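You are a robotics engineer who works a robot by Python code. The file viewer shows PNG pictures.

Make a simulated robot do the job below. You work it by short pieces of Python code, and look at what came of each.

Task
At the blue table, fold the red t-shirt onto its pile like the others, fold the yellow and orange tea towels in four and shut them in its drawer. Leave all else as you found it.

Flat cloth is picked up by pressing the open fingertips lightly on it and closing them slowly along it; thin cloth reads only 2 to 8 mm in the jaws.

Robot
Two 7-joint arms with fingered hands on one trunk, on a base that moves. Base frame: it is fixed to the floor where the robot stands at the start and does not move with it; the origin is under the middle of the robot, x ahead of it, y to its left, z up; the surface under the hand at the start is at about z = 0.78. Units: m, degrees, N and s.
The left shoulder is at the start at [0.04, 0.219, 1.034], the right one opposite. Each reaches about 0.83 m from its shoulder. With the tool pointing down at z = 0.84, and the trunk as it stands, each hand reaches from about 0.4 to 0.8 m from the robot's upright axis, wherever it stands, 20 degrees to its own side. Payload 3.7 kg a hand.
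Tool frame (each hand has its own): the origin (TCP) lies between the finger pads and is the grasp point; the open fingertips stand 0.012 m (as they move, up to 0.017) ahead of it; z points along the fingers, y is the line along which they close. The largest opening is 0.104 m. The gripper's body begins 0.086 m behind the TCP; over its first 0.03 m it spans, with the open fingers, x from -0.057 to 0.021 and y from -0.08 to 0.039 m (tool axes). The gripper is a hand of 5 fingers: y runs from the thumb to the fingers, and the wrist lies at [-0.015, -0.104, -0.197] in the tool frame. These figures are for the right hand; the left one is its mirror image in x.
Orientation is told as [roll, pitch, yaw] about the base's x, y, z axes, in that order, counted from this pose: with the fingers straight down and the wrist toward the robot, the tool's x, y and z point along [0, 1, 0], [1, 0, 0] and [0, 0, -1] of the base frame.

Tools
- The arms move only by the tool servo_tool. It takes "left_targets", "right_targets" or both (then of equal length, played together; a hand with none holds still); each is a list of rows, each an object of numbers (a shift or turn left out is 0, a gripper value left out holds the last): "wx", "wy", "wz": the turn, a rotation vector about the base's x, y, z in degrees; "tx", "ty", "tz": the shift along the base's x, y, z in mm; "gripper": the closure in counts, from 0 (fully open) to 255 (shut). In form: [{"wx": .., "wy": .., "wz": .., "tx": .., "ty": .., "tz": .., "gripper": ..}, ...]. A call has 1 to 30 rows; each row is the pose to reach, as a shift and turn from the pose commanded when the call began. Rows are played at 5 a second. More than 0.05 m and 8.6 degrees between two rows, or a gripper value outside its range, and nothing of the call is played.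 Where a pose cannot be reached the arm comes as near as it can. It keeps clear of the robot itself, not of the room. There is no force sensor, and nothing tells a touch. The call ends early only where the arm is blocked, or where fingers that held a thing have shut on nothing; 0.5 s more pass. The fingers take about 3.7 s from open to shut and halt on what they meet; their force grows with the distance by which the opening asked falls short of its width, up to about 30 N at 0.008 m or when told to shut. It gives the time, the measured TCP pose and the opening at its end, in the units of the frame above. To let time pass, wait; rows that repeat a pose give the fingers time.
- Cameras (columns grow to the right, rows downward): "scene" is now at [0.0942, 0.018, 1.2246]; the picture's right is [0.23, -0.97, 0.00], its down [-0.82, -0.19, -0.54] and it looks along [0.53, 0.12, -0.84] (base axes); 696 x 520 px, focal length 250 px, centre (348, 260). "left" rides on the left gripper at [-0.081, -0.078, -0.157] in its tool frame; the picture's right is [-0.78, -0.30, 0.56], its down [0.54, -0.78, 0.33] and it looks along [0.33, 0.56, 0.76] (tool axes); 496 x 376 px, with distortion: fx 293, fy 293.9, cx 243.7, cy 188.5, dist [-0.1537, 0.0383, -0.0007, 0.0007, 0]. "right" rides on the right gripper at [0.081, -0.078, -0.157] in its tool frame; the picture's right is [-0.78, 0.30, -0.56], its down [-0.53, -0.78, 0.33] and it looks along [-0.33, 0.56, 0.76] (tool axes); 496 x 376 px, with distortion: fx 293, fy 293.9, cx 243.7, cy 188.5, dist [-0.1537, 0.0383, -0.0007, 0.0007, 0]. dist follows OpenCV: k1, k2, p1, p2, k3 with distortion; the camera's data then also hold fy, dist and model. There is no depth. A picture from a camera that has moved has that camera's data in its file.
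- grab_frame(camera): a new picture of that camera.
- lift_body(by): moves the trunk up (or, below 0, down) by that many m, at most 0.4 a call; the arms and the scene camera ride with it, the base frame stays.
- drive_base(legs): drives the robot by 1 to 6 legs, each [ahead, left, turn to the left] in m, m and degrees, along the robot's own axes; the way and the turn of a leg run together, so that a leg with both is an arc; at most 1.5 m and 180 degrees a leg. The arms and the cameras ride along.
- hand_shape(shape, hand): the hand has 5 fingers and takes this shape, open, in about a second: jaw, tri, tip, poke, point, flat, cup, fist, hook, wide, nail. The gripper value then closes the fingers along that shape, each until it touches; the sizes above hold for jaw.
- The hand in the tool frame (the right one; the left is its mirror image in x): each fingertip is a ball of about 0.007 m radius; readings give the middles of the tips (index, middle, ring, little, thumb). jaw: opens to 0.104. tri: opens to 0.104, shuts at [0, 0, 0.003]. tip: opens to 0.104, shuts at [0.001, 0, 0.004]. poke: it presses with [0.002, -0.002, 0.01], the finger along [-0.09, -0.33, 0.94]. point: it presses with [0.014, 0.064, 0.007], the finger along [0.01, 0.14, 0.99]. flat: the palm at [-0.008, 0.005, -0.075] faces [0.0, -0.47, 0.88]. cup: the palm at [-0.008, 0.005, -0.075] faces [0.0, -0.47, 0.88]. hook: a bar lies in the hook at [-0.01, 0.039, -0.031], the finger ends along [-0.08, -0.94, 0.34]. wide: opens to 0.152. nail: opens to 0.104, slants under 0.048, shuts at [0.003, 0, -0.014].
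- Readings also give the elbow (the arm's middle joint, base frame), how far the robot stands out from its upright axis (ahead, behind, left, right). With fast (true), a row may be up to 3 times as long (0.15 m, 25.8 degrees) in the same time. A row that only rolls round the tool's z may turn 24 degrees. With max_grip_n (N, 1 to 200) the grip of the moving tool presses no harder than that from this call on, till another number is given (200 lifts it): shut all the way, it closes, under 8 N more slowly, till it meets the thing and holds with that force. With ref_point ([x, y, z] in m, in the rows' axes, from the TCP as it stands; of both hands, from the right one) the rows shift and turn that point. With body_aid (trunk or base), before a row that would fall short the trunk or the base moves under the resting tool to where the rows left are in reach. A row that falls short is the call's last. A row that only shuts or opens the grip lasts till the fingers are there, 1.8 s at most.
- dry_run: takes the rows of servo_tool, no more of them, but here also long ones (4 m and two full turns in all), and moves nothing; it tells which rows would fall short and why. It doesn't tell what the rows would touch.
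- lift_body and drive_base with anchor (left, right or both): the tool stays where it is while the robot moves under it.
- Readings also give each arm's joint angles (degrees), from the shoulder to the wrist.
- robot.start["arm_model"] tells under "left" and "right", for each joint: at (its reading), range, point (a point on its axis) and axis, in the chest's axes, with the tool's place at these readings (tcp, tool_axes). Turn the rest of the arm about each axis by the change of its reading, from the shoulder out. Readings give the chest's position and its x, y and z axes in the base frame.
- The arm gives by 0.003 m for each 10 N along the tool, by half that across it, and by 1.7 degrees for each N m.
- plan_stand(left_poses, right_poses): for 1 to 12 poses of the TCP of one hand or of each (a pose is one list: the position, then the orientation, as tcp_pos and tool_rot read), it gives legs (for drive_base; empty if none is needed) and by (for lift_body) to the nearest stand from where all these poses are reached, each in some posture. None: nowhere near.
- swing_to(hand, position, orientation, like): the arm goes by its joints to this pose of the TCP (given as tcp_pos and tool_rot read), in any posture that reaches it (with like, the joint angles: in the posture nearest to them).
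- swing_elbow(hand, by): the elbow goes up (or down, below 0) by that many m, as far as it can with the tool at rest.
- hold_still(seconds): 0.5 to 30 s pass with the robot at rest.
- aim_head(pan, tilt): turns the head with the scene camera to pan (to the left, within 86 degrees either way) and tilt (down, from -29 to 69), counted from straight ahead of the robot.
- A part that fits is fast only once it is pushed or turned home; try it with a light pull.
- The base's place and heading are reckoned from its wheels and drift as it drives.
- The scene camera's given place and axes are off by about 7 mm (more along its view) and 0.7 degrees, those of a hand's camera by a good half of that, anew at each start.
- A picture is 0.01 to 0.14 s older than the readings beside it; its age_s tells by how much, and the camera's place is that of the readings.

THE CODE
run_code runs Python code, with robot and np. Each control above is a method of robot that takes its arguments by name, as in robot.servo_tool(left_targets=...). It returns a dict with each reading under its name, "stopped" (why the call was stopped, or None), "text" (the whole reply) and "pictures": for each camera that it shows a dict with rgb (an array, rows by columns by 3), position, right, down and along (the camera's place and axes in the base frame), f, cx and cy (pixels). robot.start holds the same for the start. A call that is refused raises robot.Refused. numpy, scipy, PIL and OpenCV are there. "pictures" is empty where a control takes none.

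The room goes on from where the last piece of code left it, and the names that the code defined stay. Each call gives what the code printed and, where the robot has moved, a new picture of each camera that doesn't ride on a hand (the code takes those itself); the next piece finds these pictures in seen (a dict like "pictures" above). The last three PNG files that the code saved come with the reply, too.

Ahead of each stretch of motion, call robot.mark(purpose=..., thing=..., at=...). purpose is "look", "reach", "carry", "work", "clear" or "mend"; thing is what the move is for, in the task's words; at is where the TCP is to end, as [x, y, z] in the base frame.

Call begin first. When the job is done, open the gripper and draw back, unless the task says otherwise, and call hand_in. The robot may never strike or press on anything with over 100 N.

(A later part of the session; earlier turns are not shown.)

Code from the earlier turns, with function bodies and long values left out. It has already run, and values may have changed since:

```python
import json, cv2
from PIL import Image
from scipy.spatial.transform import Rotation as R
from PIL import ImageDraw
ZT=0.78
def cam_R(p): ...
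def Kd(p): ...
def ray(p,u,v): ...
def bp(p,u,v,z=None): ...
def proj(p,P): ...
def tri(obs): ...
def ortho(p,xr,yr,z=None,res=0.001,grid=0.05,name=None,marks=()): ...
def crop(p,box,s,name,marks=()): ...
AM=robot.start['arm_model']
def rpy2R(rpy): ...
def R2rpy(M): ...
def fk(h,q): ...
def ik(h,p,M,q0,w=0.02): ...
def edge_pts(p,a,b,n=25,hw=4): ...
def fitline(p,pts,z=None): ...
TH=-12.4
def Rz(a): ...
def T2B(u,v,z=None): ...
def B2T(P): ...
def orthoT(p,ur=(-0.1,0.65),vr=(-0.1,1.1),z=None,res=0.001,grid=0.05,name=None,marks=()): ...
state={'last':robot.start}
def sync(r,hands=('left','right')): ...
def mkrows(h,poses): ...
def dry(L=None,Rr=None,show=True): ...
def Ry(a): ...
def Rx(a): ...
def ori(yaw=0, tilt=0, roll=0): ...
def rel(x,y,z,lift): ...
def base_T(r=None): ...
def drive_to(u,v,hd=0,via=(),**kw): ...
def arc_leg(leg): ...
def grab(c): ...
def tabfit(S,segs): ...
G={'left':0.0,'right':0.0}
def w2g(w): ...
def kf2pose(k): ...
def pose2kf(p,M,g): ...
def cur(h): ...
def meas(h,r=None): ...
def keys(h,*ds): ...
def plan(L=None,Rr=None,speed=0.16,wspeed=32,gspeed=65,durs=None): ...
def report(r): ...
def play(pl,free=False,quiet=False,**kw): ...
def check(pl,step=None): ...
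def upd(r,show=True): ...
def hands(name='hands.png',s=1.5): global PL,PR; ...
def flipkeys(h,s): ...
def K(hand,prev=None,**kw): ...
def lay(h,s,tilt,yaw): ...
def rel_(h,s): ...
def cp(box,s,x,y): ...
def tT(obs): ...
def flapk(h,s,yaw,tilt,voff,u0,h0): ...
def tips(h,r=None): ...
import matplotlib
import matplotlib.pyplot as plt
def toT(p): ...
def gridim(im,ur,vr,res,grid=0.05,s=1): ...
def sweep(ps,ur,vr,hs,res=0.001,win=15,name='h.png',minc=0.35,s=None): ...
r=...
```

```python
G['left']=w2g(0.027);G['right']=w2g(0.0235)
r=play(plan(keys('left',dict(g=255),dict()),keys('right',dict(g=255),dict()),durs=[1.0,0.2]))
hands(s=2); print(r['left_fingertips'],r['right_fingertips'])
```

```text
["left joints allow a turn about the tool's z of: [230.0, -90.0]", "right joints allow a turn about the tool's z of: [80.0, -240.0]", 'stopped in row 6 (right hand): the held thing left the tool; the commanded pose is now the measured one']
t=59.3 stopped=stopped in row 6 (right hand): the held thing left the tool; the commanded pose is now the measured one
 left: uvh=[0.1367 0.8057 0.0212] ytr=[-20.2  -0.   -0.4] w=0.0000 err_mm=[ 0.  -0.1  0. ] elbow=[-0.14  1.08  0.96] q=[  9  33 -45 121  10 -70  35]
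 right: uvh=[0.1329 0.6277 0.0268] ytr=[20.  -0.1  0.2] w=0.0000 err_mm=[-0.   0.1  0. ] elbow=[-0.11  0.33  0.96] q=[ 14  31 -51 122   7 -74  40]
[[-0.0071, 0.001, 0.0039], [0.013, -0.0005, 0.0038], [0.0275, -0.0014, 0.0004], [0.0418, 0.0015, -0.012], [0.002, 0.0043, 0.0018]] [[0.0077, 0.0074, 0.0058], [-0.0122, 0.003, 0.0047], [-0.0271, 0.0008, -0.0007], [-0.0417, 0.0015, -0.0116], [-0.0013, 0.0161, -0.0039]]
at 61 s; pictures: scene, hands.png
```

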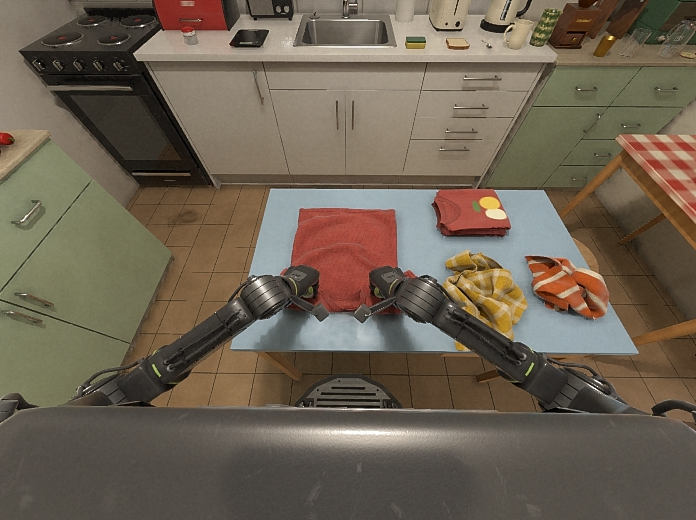

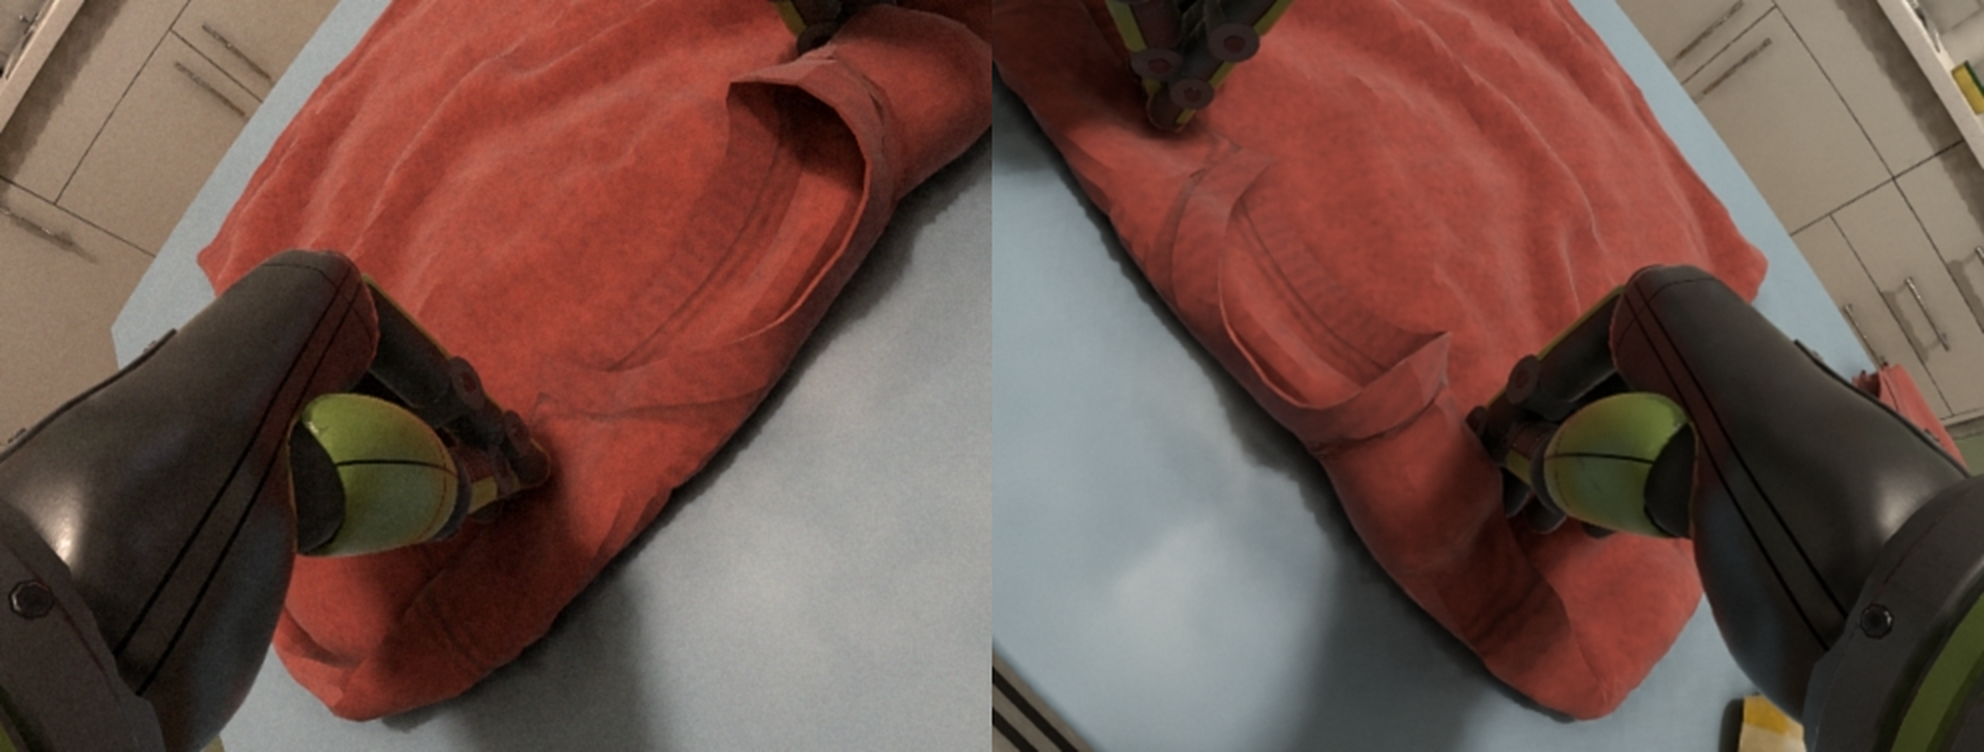

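```python
G['left']=255;G['right']=255
robot.mark(purpose='mend',thing='red t-shirt (stroke the collar strip open)',at=list(T2B(0.05,0.806,0.80)))
r=play(plan(keys('left',dict(u=0.09,h=0.0195)),keys('right',dict(u=0.085,h=0.027)),speed=0.04))
hands(s=2); print(r['left_fingertips'],r['right_fingertips'])
```

```text
["left joints allow a turn about the tool's z of: [270.0, -90.0]", "right joints allow a turn about the tool's z of: [80.0, -280.0]"]
t=62.7 stopped=None
 left: uvh=[0.0898 0.8053 0.0197] ytr=[-20.2   0.1  -0.4] w=0.0000 err_mm=[-0.2 -0.5  0.2] elbow=[-0.17  1.09  0.96] q=[  2  35 -46 128   4 -71  38]
 right: uvh=[0.085  0.6277 0.0272] ytr=[20.  -0.1  0.2] w=0.0000 err_mm=[-0.   0.   0.2] elbow=[-0.15  0.32  0.95] q=[  7  33 -53 128   1 -76  43]
[[-0.0071, 0.001, 0.0039], [0.013, -0.0005, 0.0038], [0.0275, -0.0014, 0.0004], [0.0418, 0.0015, -0.012], [0.0022, 0.0037, 0.0005]] [[0.0078, 0.0023, 0.0037], [-0.0115, -0.0049, 0.002], [-0.0271, -0.0012, -0.0004], [-0.0417, 0.0015, -0.0116], [-0.0013, 0.0171, -0.0039]]
at 64 s; pictures: scene, hands.png
```

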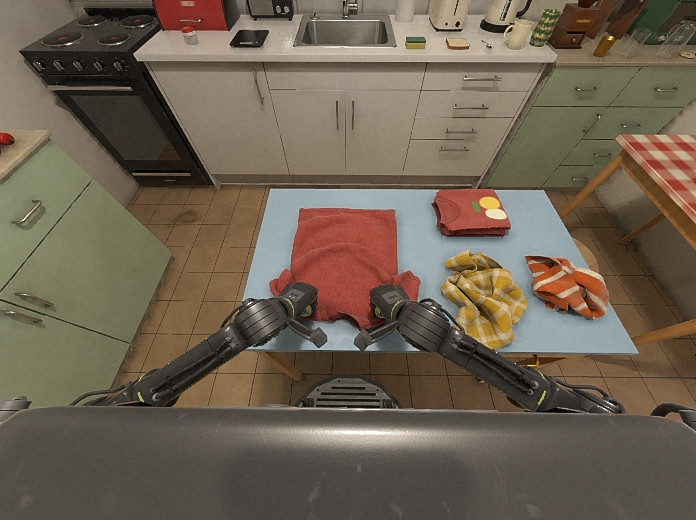

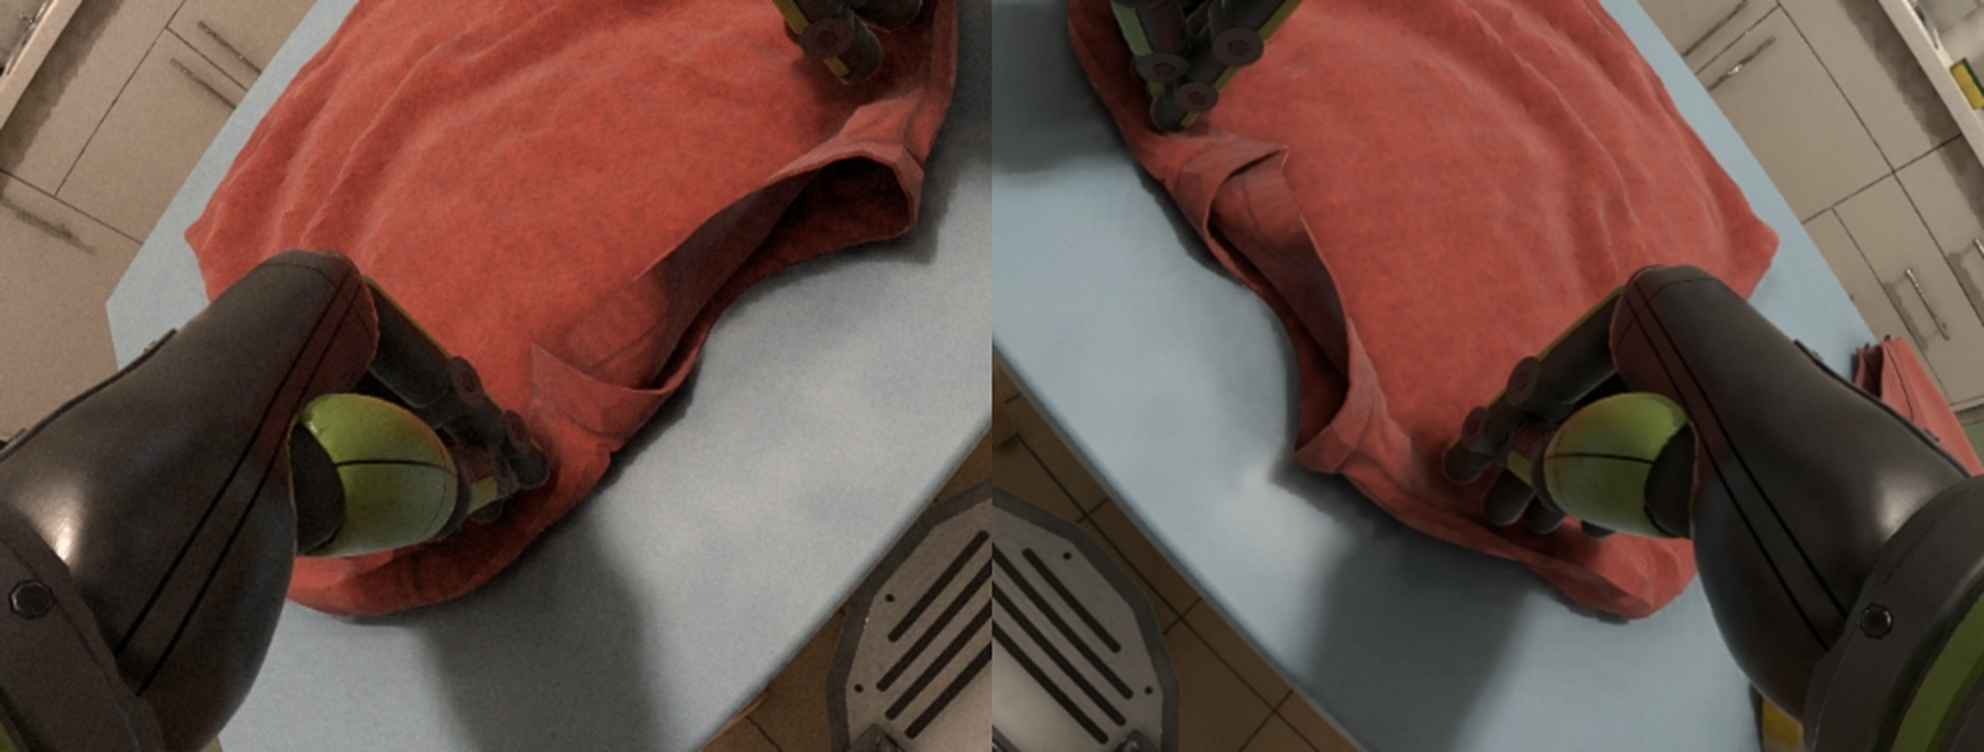

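```python
pl=plan(keys('left',dict(u=0.04,h=0.0195),dict(u=0.04,h=0.05,v=0.83,g=220),dict(u=0.10,v=0.97,h=0.12,yaw=-20,g=w2g(0.04))),keys('right',dict(u=0.05,h=0.021),dict(u=0.045,h=0.05,v=0.61,g=220),dict(u=0.08,v=0.50,h=0.13,yaw=30,g=w2g(0.04))),speed=[0.04,0.08,0.15])
if check(pl):
    r=play(pl,free=True)
    hands(s=2)
    S=grab('scene'); orthoT(S,(-0.1,0.65),(0.35,1.1),z=ZT+0.005,name='o.png')
```

```text
15 rows (step 1 ): ['right hand would fall short: row 12, 13, 14 (row 12: joint 4 at its end (1 is at the shoulder); short by 0.011 m and 1.0 degrees; another posture of the arm reaches the last pose; with body_aid the robot looks for a place from which the rows are in reach)']
at 66 s; pictures: scene
```

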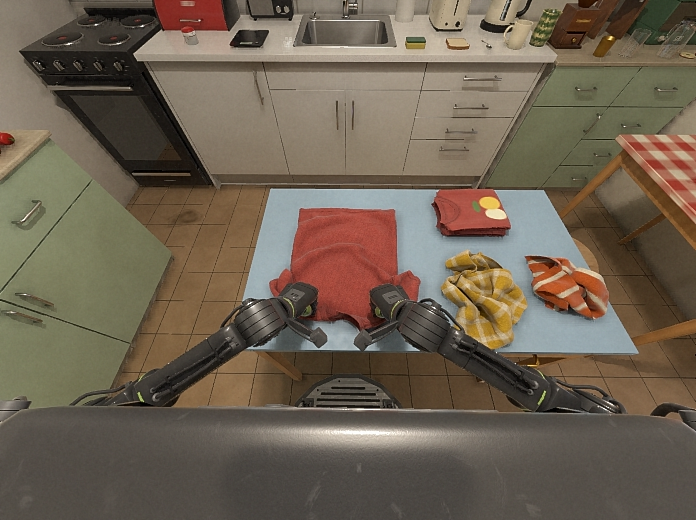

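```python
pl=plan(keys('left',dict(u=0.04,h=0.0195),dict(u=0.05,h=0.05,v=0.825,g=220),dict(u=0.17,v=0.97,h=0.11,yaw=-25,g=w2g(0.04))),keys('right',dict(u=0.05,h=0.021),dict(u=0.055,h=0.05,v=0.615,g=220),dict(u=0.13,v=0.53,h=0.11,yaw=45,g=w2g(0.04))),speed=[0.04,0.08,0.15])
if check(pl):
    r=play(pl,free=True)
    hands(s=2)
    S=grab('scene'); orthoT(S,(-0.1,0.65),(0.35,1.1),z=ZT+0.005,name='o.png')
```

```text
16 rows (step 1 ): ['every row is in reach']
["left joints allow a turn about the tool's z of: [200.0, -70.0]", "right joints allow a turn about the tool's z of: [70.0, -210.0]"]
t=72.7 stopped=None
 left: uvh=[0.1692 0.9692 0.1103] ytr=[-24.9   0.3  -0.4] w=0.0391 err_mm=[-0.8 -0.8  0.3] elbow=[-0.15  1.21  1.09] q=[ 11  66 -28 123  50 -55  20]
 right: uvh=[0.1297 0.5301 0.1101] ytr=[44.8 -0.   0.3] w=0.0397 err_mm=[-0.3  0.1  0.1] elbow=[-0.11  0.21  1.07] q=[ 22  60 -43 130  51 -58  12]
at 73 s; pictures: scene, hands.png, o.png
```

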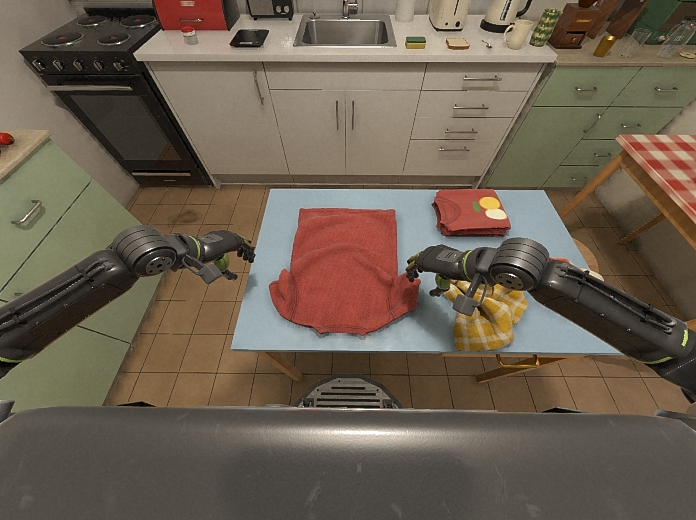

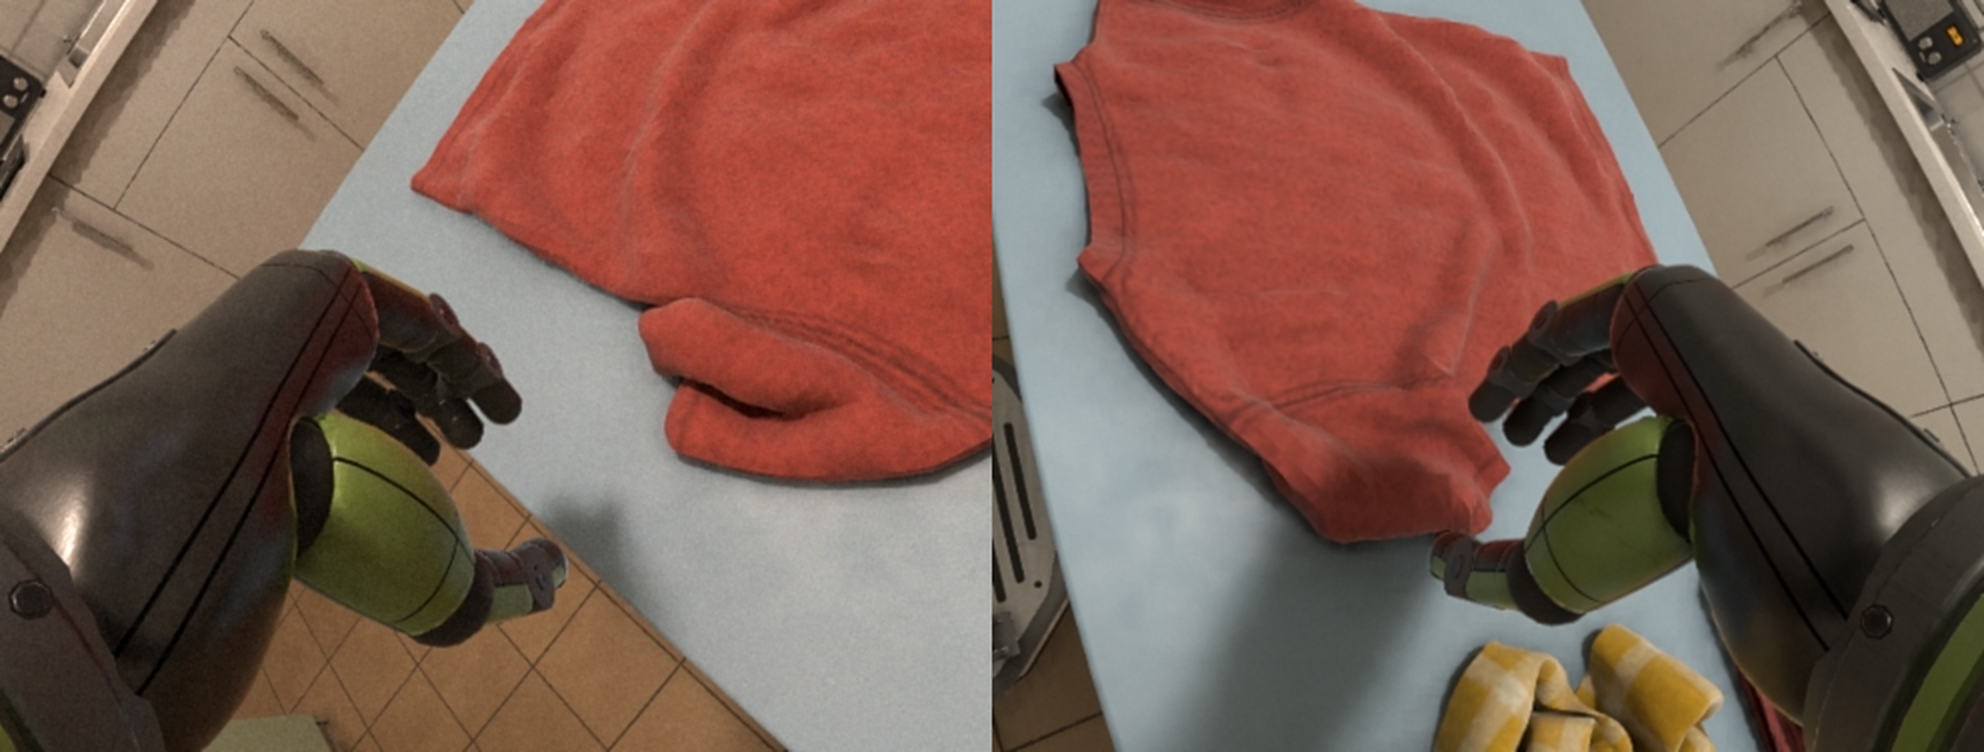

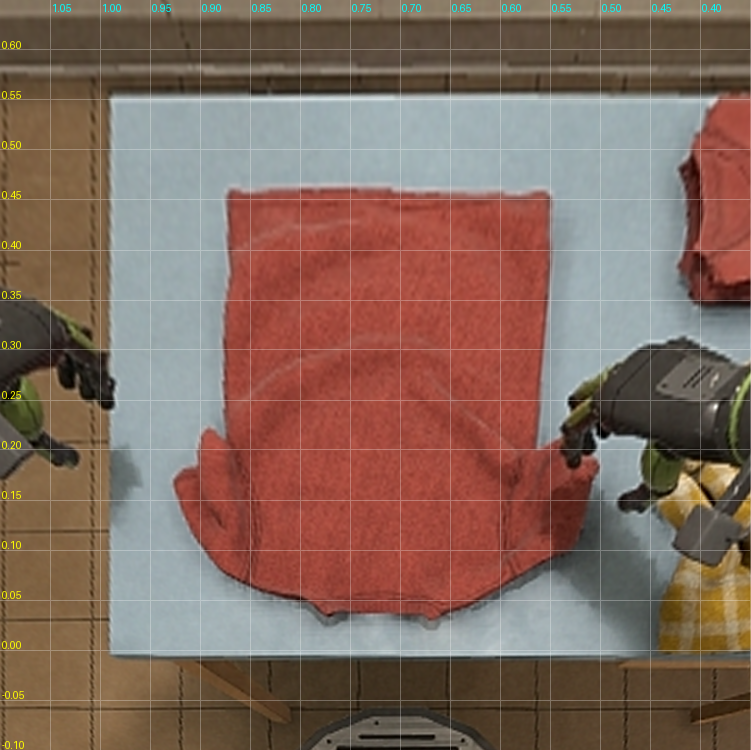

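```python
orthoT(PL,(0.05,0.5),(0.7,1.0),z=ZT+0.008,res=0.0006,name='ol.png')
crop(S,(255,195,435,345),6,'c3.png')
print('collision test'); check(plan(keys('left',dict(u=0.25,v=0.74,h=0.05,yaw=0)),keys('right',dict(u=0.25,v=0.69,h=0.05,yaw=0))))
def arck(k0,k1,H,n=6,hend=None,**endkw):
    out=[]
    for i in range(1,n+1):
        a=np.pi*i/n; s=(1-np.cos(a))/2
        k=k0+(k1-k0)*s; k[3:6]=k0[3:6]+(k1[3:6]-k0[3:6])*i/n; k[2]+=H*np.sin(a); out.append(k)
    return out
Lg=K('left',u=0.432,v=0.858,h=0.013,yaw=15,tilt=0,roll=0); Rg=K('right',u=0.16,v=0.912,h=0.011,yaw=85,tilt=0,roll=0)
Le=K('left',Lg,v=0.742,h=0.024,yaw=0); Re=K('right',Rg,u=0.148,v=0.65,h=0.026,yaw=80,tilt=20)
pl=plan([K('left',Lg,h=0.06),Lg]+arck(Lg,Le,0.05),[K('right',Rg,h=0.06),Rg]+arck(Rg,Re,0.11)); check(pl)
```

```text
collision test
8 rows (step 1 ): ['every row is in reach']
26 rows (step 1 ): ['every row is in reach']
at 73 s; pictures: scene, ol.png, c3.png
```

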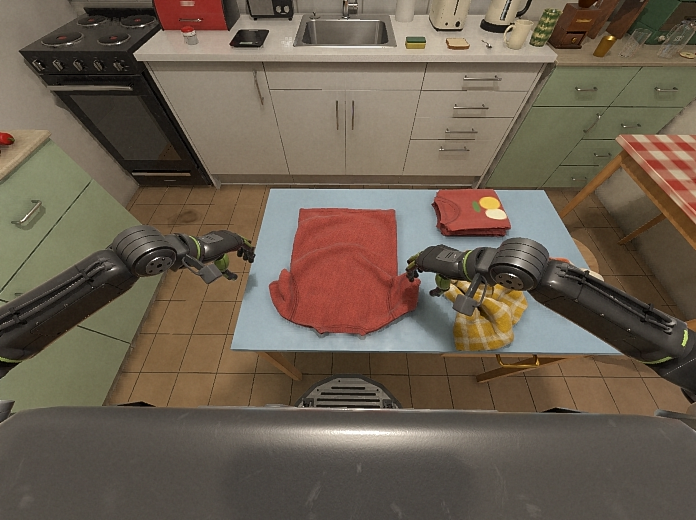

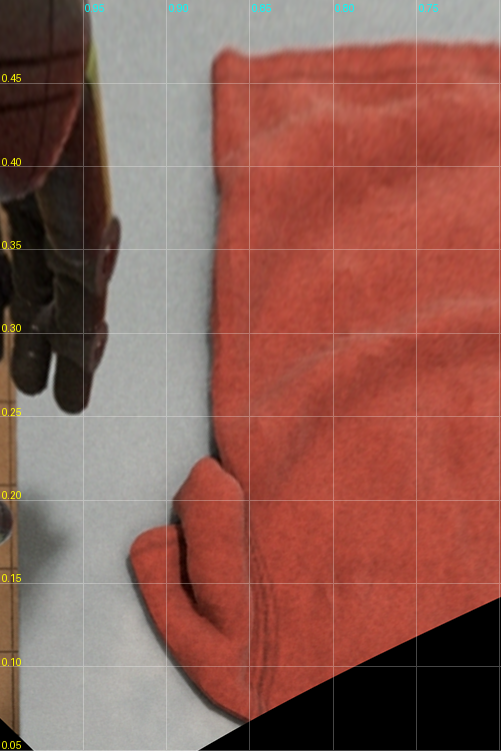

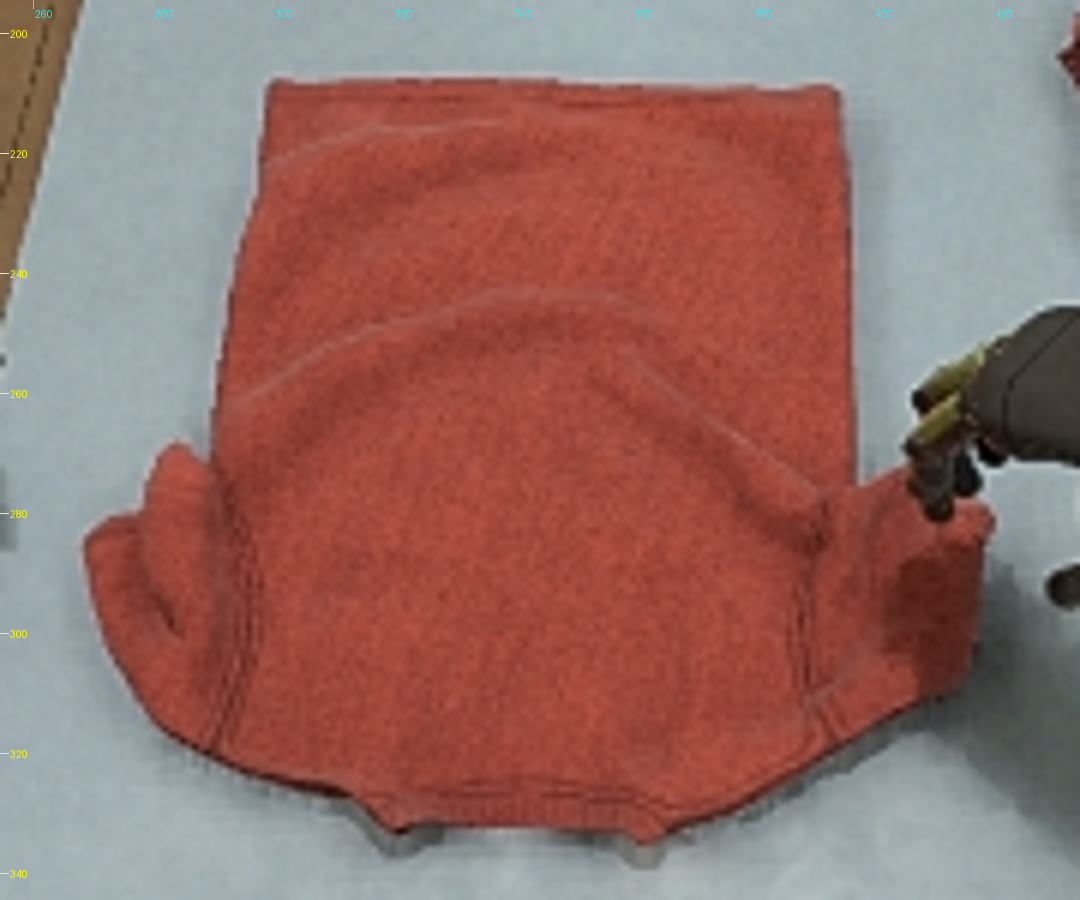

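```python
def chest(r=None):
    r=r or state['last']; return np.array(r['chest position']),np.array(r['chest axes']).T
r=state['last']; c0,Cm=chest()
for h in ('left','right'):
    p,M,pts,axs=fk(h,r[h+'_joint angles']); print(h,(c0+Cm@p).round(4),r[h+'_tcp_pos'],(c0+Cm@pts[3]).round(3),r[h+'_elbow'])
def caps(h,q,c0,Cm):
    p,M,pts,axs=fk(h,q); s=1 if h=='right' else -1
    W=lambda x: c0+Cm@x; Tl=lambda x,y,z: W(p+M@np.array([s*x,y,z]))
    return [('fingers',Tl(-0.015,0.02,-0.025),Tl(-0.015,0.025,-0.075),0.034),('thumb',Tl(0,-0.025,-0.01),Tl(-0.005,-0.04,-0.09),0.02),('palm',Tl(-0.017,-0.005,-0.085),Tl(-0.015,-0.104,-0.197),0.045),
            ('cam',Tl(0.081,-0.078,-0.165),Tl(0.081,-0.085,-0.175),0.033),('wrist',W(pts[5]-0.03*axs[5]),W(pts[5]+0.03*axs[5]),0.052),('fore',W(pts[3]),W(pts[5]),0.052),('upper',W(pts[1]),W(pts[3]),0.06)]
def segd(a,b,c,d):
    t=np.linspace(0,1,12)[:,None]; A=a+(b-a)*t;Bq=c+(d-c)*t
    return np.linalg.norm(A[:,None]-Bq[None],axis=2).min()
def ikq(h,p,M,q0):
    rg=np.array(AM[h]['range']); q=np.array(q0,float)
    for it in range(25):
        pp,MM,pts,axs=fk(h,q); e=np.r_[p-pp,0.2*R.from_matrix(M@MM.T).as_rotvec()]
        if np.linalg.norm(e)<3e-4: break
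        J=np.vstack([np.cross(axs,pp-pts).T,0.2*axs.T]); dq=J.T@np.linalg.solve(J@J.T+1e-4*np.eye(6),e)
        q=np.clip(q+np.degrees(dq)*min(1,0.3/(np.abs(dq).max()+1e-9)),rg[:,0],rg[:,1])
    return q,np.linalg.norm(e)
def clear(pl,r=None,verbose=True):
    r=r or state['last']; c0,Cm=chest(r); q={h:np.array(r[h+'_joint angles']) for h in ('left','right')}
    N=len(next(iter(pl.values()))); worst=(9,None); low=(9,None); emax=0
    for i in range(N):
        for h in pl:
            q[h],e=ikq(h,Cm.T@(pl[h][i][0]-c0),Cm.T@pl[h][i][1],q[h]); emax=max(emax,e)
        A=caps('left',q['left'],c0,Cm);Bq=caps('right',q['right'],c0,Cm)
        for n1,a,b,r1 in A:
            for n2,c,d_,r2 in Bq:
                dd=segd(a,b,c,d_)-r1-r2
                if dd<worst[0]: worst=(round(dd,3),(i,'L'+n1,'R'+n2))
        for hh,CC in (('L',A),('R',Bq)):
            for n1,a,b,r1 in CC[2:]:
                for t in np.linspace(0,1,6):
                    P=B2T(a+(b-a)*t); dd=np.linalg.norm([max(0,-P[0],P[0]-0.57),max(0,-P[1],P[1]-0.99),max(0,P[2]-ZT,ZT-0.03-P[2])])-r1
                    if dd<low[0]: low=(round(dd,3),(i,hh+n1))
    if verbose: print('arm-arm',worst,'table',low,'ikerr',round(emax,4))
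    return worst[0],low[0]
clear(pl)
```

```text
left [0.7261 0.8072 0.8915] [0.7274, 0.8073, 0.8903] [0.463 1.108 1.094] [0.463, 1.109, 1.0931]
right [0.5927 0.387  0.8907] [0.5945, 0.3869, 0.8901] [0.287 0.13  1.073] [0.2879, 0.1311, 1.074]
arm-arm (np.float64(-0.02), (11, 'Lfore', 'Rpalm')) table (np.float64(0.051), (13, 'Rpalm')) ikerr 0.0003
at 73 s; pictures: none, as the robot has not moved
```

```python
def pairclear(kl,kr,ql,qr,r=None):
    c0,Cm=chest(r); out={}
    for h,k,q in (('left',kl,ql),('right',kr,qr)):
        p,M,_=kf2pose(k); q,e=ikq(h,Cm.T@(p-c0),Cm.T@M,q); out[h]=(q,e,caps(h,q,c0,Cm))
    w=min((segd(a,b,c,d_)-r1-r2,n1,n2) for n1,a,b,r1 in out['left'][2] for n2,c,d_,r2 in out['right'][2])
    return round(w[0],3),w[1:],out['left'][0].round(0),round(out['left'][1],4),out['right'][0].round(0),round(out['right'][1],4)
for yl in (15,0,-20,-40):
    for yr,tr in ((85,0),(100,0)):
        print(yl,yr,tr,pairclear([0.432,0.858,0.013,yl,0,0,0],[0.16,0.908,0.011,yr,tr,0,0],[46,11,-38,53,17,-55,27],[50,5,-50,90,60,-80,-30]))
print('elbow out'); 
for yl in (0,-20,-40):
    print(yl,pairclear([0.432,0.858,0.013,yl,0,0,0],[0.16,0.908,0.011,90,0,0,0],[60,22,-75,53,60,-55,0],[50,5,-50,90,60,-80,-30]))
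```

```text
15 85 0 (np.float64(-0.015), ('fore', 'wrist'), array([ 48.,   5., -37.,  45.,   5., -57.,  44.]), np.float64(0.0002), array([ 39., -10., -61.,  65.,  47., -60., -30.]), np.float64(0.0001))
15 100 0 (np.float64(-0.031), ('fore', 'wrist'), array([ 48.,   5., -37.,  45.,   5., -57.,  44.]), np.float64(0.0002), array([ 43., -13., -61.,  56.,  59., -64., -50.]), np.float64(0.0002))
0 85 0 (np.float64(0.003), ('fore', 'palm'), array([ 48.,   9., -38.,  47.,  18., -52.,  25.]), np.float64(0.0), array([ 39., -10., -61.,  65.,  47., -60., -30.]), np.float64(0.0001))
0 100 0 (np.float64(-0.009), ('fore', 'wrist'), array([ 48.,   9., -38.,  47.,  18., -52.,  25.]), np.float64(0.0), array([ 43., -13., -61.,  56.,  59., -64., -50.]), np.float64(0.0002))
-20 85 0 (np.float64(0.027), ('fore', 'palm'), array([ 51.,  11., -39.,  42.,  40., -47.,  -7.]), np.float64(0.0002), array([ 39., -10., -61.,  65.,  47., -60., -30.]), np.float64(0.0001))
-20 100 0 (np.float64(0.018), ('fore', 'wrist'), array([ 51.,  11., -39.,  42.,  40., -47.,  -7.]), np.float64(0.0002), array([ 43., -13., -61.,  56.,  59., -64., -50.]), np.float64(0.0002))
-40 85 0 (np.float64(0.04), ('fore', 'wrist'), array([ 58.,   8., -38.,  24.,  63., -48., -47.]), np.float64(0.0002), array([ 39., -10., -61.,  65.,  47., -60., -30.]), np.float64(0.0001))
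-40 100 0 (np.float64(0.029), ('fore', 'wrist'), array([ 58.,   8., -38.,  24.,  63., -48., -47.]), np.float64(0.0002), array([ 43., -13., -61.,  56.,  59., -64., -50.]), np.float64(0.0002))
elbow out
0 (np.float64(0.024), ('fore', 'palm'), array([ 59.,  16., -72.,  47.,  39., -45.,  41.]), np.float64(0.0), array([ 40., -11., -61.,  62.,  51., -61., -37.]), np.float64(0.0001))
-20 (np.float64(0.043), ('cam', 'wrist'), array([ 59.,  17., -69.,  42.,  60., -38.,   3.]), np.float64(0.0), array([ 40., -11., -61.,  62.,  51., -61., -37.]), np.float64(0.0001))
-40 (np.float64(0.047), ('cam', 'wrist'), array([ 62.,  11., -61.,  23.,  85., -43., -45.]), np.float64(0.0001), array([ 40., -11., -61.,  62.,  51., -61., -37.]), np.float64(0.0001))
at 73 s; pictures: none, as the robot has not moved
```

```python
robot.mark(purpose='reach',thing='red t-shirt (left hem corner and sleeve)',at=list(T2B(0.432,0.853,0.793)))
L_=keys('left',dict(u=0.33,v=0.92,h=0.10,yaw=-22),dict(u=0.432,v=0.853,h=0.05,yaw=-20,tilt=0,roll=0,g=w2g(0.036)))
R_=keys('right',dict(u=0.15,v=0.68,h=0.08,yaw=62),dict(u=0.158,v=0.84,h=0.055,yaw=80,tilt=-2,roll=0,g=w2g(0.028)))
pl=plan(L_,R_); clear(pl)
if check(pl):
    r=play(pl,free=True)
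    print(pairclear(K('left',h=0.013),[0.158,0.913,0.01,82,-4,0,0],r['left_joint angles'],r['right_joint angles']))
    print(pairclear(K('left'),[0.158,0.913,0.045,82,-4,0,0],r['left_joint angles'],r['right_joint angles']))
    hands(s=2)
    orthoT(PL,(0.3,0.52),(0.7,0.95),z=ZT+0.006,res=0.0005,name='ol.png');orthoT(PR,(0.03,0.28),(0.78,1.0),z=ZT+0.012,res=0.0005,name='or.png')
```

```text
arm-arm (np.float64(0.065), (10, 'Lfore', 'Rpalm')) table (np.float64(0.09), (10, 'Lpalm')) ikerr 0.0
11 rows (step 1 ): ['every row is in reach']
["left joints allow a turn about the tool's z of: [30.0, -70.0]", "right joints allow a turn about the tool's z of: [70.0, -80.0]"]
t=76.2 stopped=None
 left: uvh=[0.4322 0.8535 0.0492] ytr=[-20.4  -0.1  -0.1] w=0.0362 err_mm=[ 0.2  0.5 -0.8] elbow=[0.06 0.99 1.05] q=[ 52  15 -43  51  41 -52   0]
 right: uvh=[0.1577 0.8395 0.0555] ytr=[80.1 -2.1  0.2] w=0.0281 err_mm=[-0.3 -0.5  0.5] elbow=[0.03 0.48 1.  ] q=[ 44   5 -67  87  50 -66 -13]
(np.float64(0.017), ('fore', 'palm'), array([ 52.,  12., -43.,  42.,  43., -46.,  -5.]), np.float64(0.0001), array([ 44., -10., -70.,  64.,  48., -59., -19.]), np.float64(0.0))
(np.float64(0.014), ('fore', 'palm'), array([ 52.,  15., -43.,  50.,  42., -52.,  -1.]), np.float64(0.0001), array([ 47.,  -9., -69.,  69.,  48., -63., -16.]), np.float64(0.0002))
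at 76 s; pictures: scene, hands.png, ol.png, or.png
```

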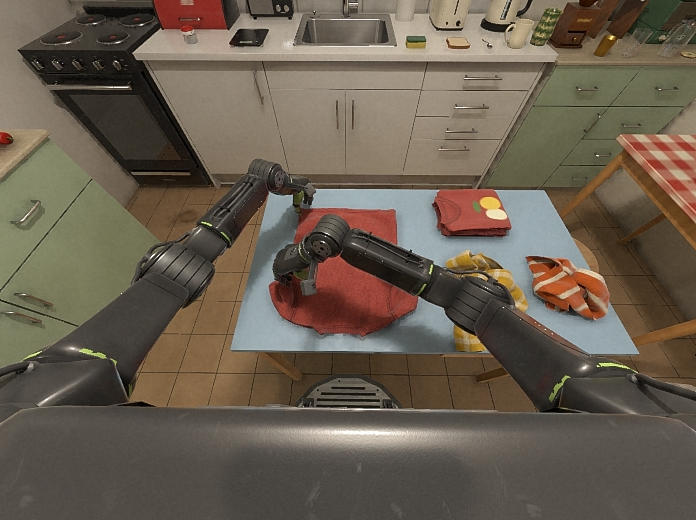

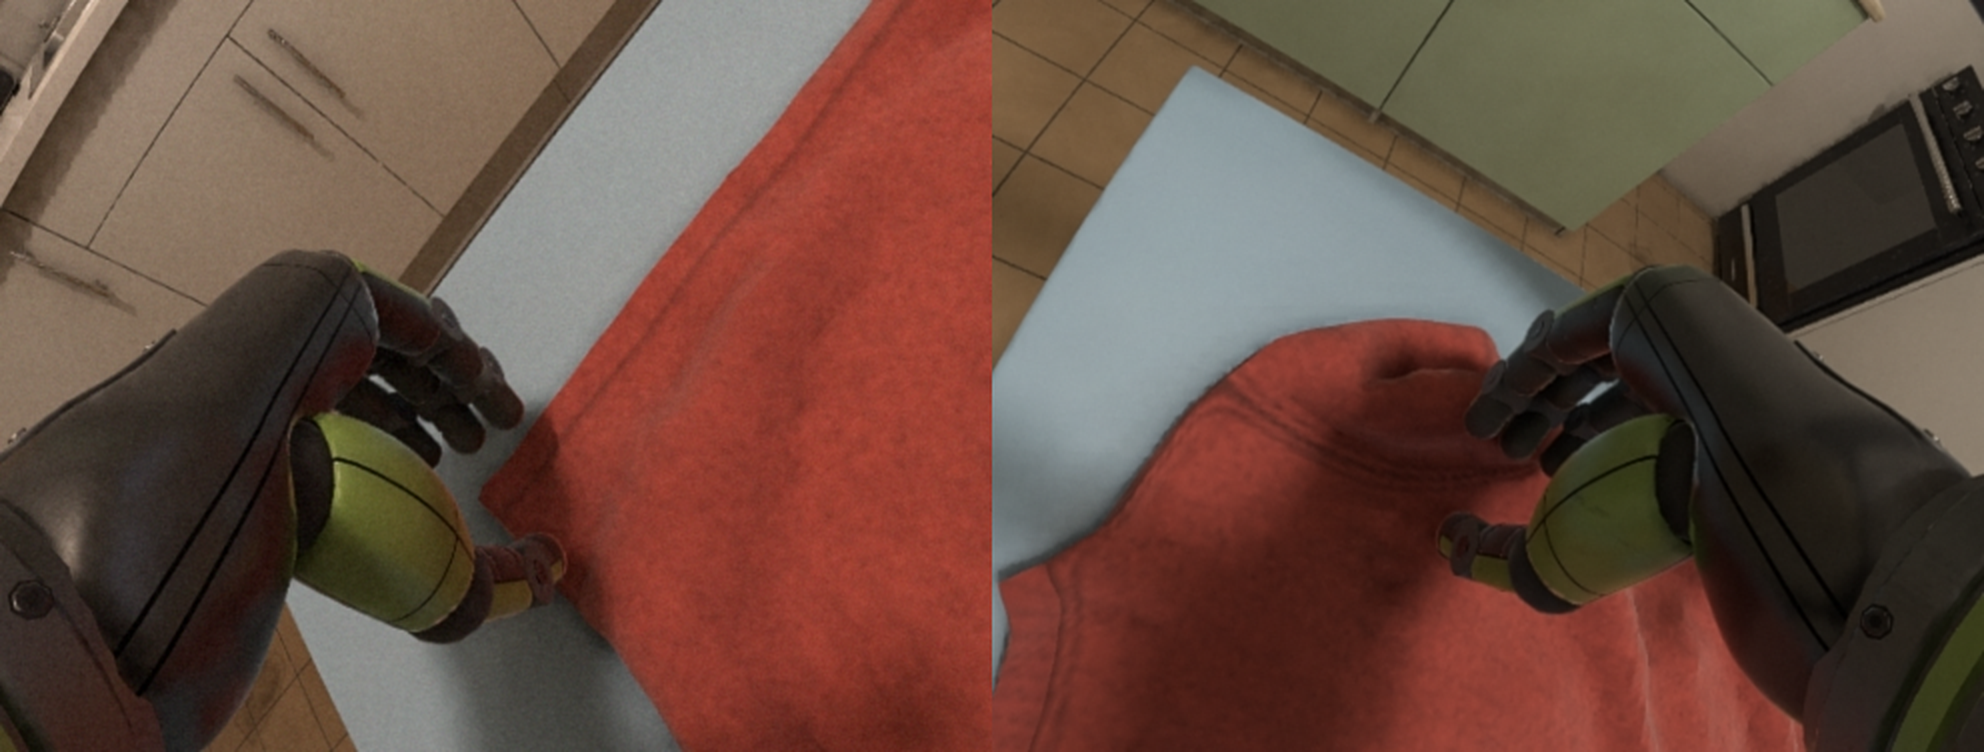

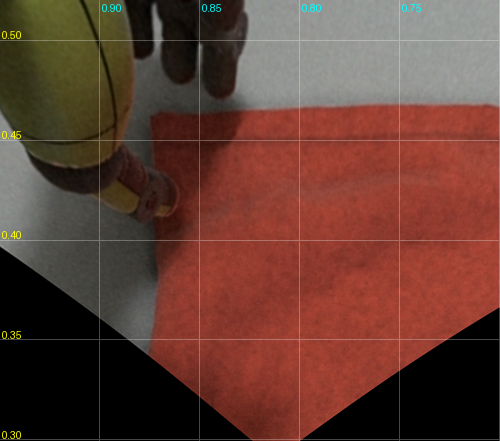

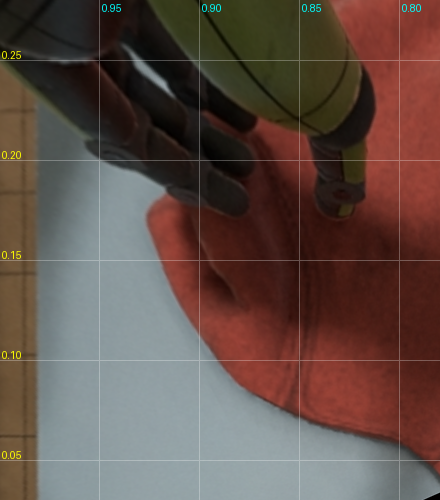

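```python
L_=keys('left',dict(h=0.04),dict(u=0.431,v=0.853,h=0.013))
R_=keys('right',dict(u=0.156,v=0.908,h=0.042,yaw=83,tilt=-4),dict(u=0.156,v=0.911,h=0.0095))
r=play(plan(L_,R_,speed=[0.1,0.04]))
print(r['left_fingertips'],r['right_fingertips'])
hands(s=2)
```

```text
["left joints allow a turn about the tool's z of: [20.0, -30.0]", "right joints allow a turn about the tool's z of: [60.0, -30.0]"]
t=78.2 stopped=None
 left: uvh=[0.4318 0.853  0.0164] ytr=[-20.3   0.3  -0. ] w=0.0362 err_mm=[0.8 0.  3.4] elbow=[0.06 0.98 1.04] q=[ 51  13 -43  44  42 -47  -4]
 right: uvh=[0.1563 0.9128 0.0128] ytr=[82.8 -3.7 -0.2] w=0.0287 err_mm=[0.3 1.8 3.3] elbow=[0.06 0.55 1.04] q=[ 54  -8 -84  65  59 -51 -12]
[[-0.0058, 0.0239, 0.0036], [0.0113, 0.0237, 0.0048], [0.0272, 0.0258, 0.0001], [0.0435, 0.0284, -0.0127], [-0.0011, -0.0263, 0.0024]] [[0.0055, 0.0201, 0.0032], [-0.0107, 0.0213, 0.0038], [-0.0278, 0.0207, 0.0003], [-0.0434, 0.0245, -0.0127], [-0.0003, -0.0222, 0.0033]]
at 78 s; pictures: scene, hands.png
```

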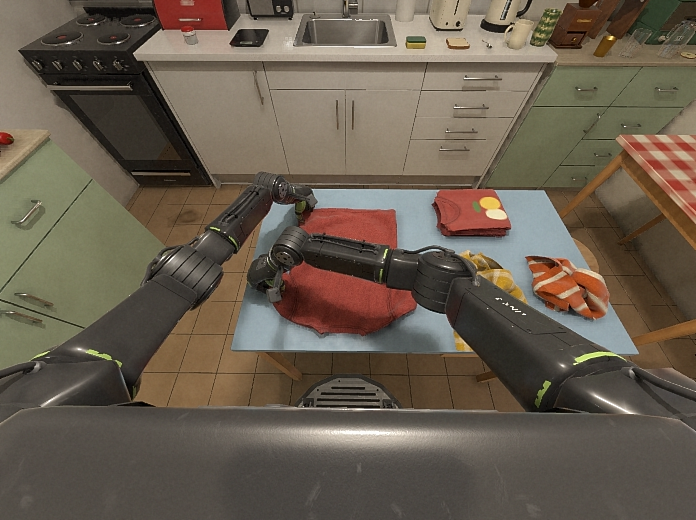

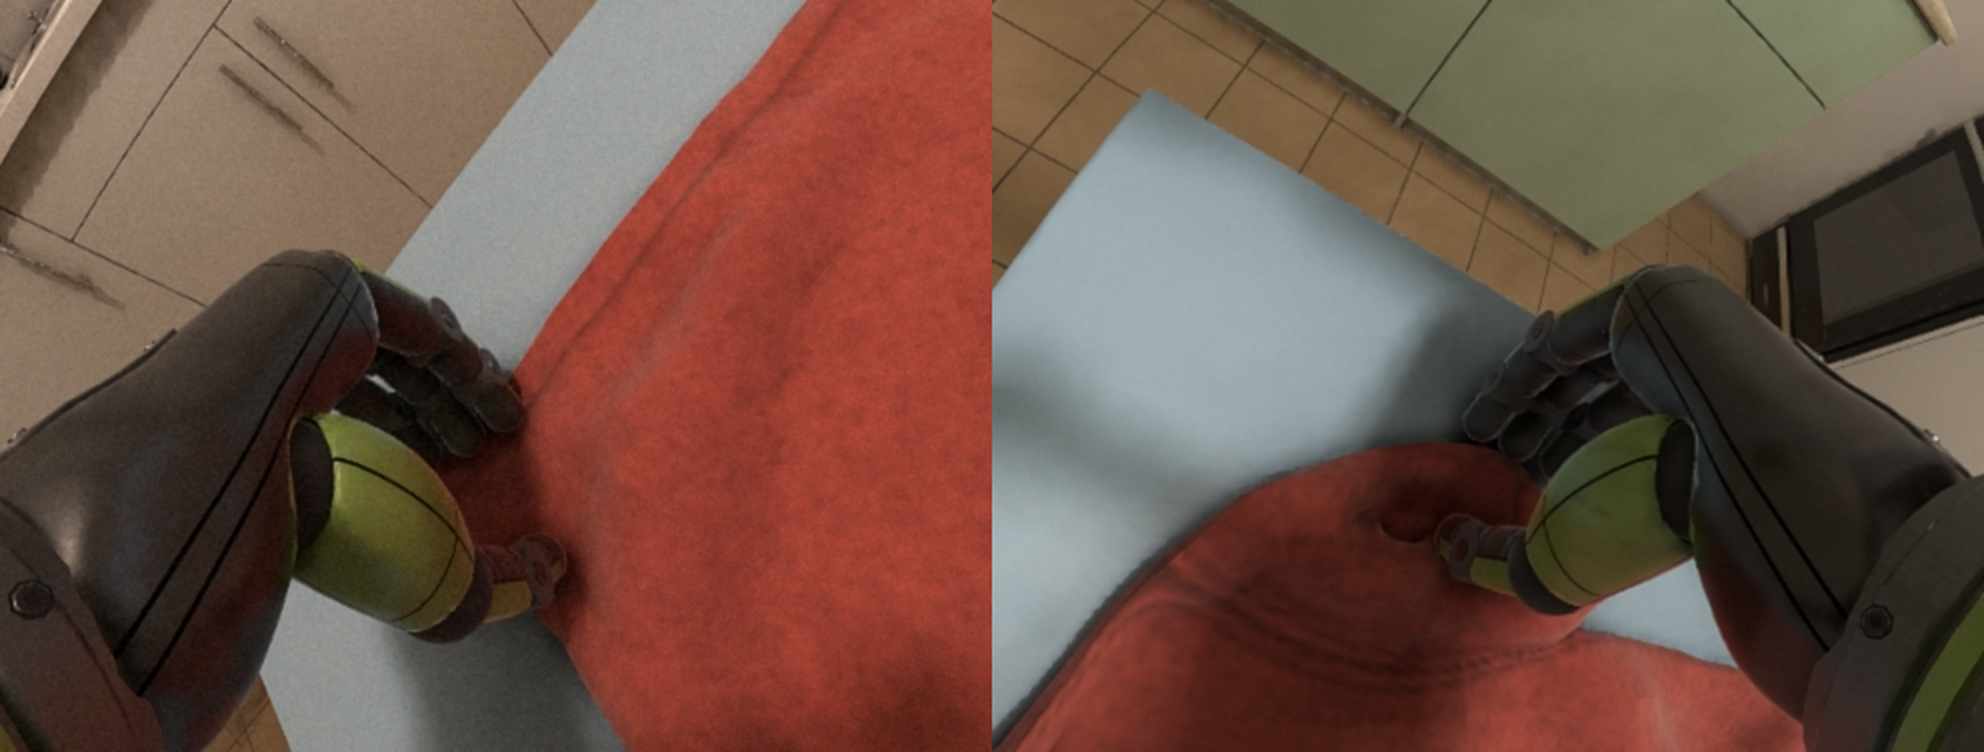

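```python
def close(hs,dur=None,g=255):
    keep={h:cur(h) for h in hs}
    for attempt in range(3):
        d_=dur or max(0.6,max(g-G[h] for h in hs)/50)
        ks={h:[K(h,keep[h],g=g),K(h,keep[h],g=g)] for h in hs}
        r=play(plan(ks.get('left'),ks.get('right'),durs=[d_,0.2]),quiet=True)
        if not r['stopped']: break
        for h in hs: G[h]=w2g(r[h+'_gripper_width'])
        if all(r[h+'_gripper_width']<0.008 for h in hs):
            for h in hs: G[h]=g
            break
        dur=None
    report(r)
    for h in hs: print(h,np.round(np.array(r[h+'_fingertips'])[[0,1,2,4]]*1000,1).tolist())
    return r
r=close(['left','right']); hands(s=2)
```

```text
["left joints allow a turn about the tool's z of: [20.0, -30.0]", "right joints allow a turn about the tool's z of: [60.0, -30.0]"]
t=81.0 stopped=None
 left: uvh=[0.4316 0.8522 0.0166] ytr=[-20.4   0.2  -0.2] w=0.0006 err_mm=[ 0.6 -0.8  3.6] elbow=[0.06 0.98 1.04] q=[ 51  13 -43  44  42 -47  -4]
 right: uvh=[0.1562 0.9127 0.0126] ytr=[82.8 -3.7 -0.1] w=0.0038 err_mm=[0.2 1.7 3.1] elbow=[0.06 0.55 1.04] q=[ 54  -8 -84  65  60 -51 -12]
left [[-7.1, 7.9, 4.0], [10.7, 4.5, 0.4], [28.2, 3.4, 0.2], [0.3, 4.1, -1.5]]
right [[4.9, 9.9, 4.0], [-11.5, 8.1, 3.1], [-28.0, 3.6, 1.0], [-1.4, -1.4, -0.1]]
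at 81 s; pictures: scene, hands.png
```

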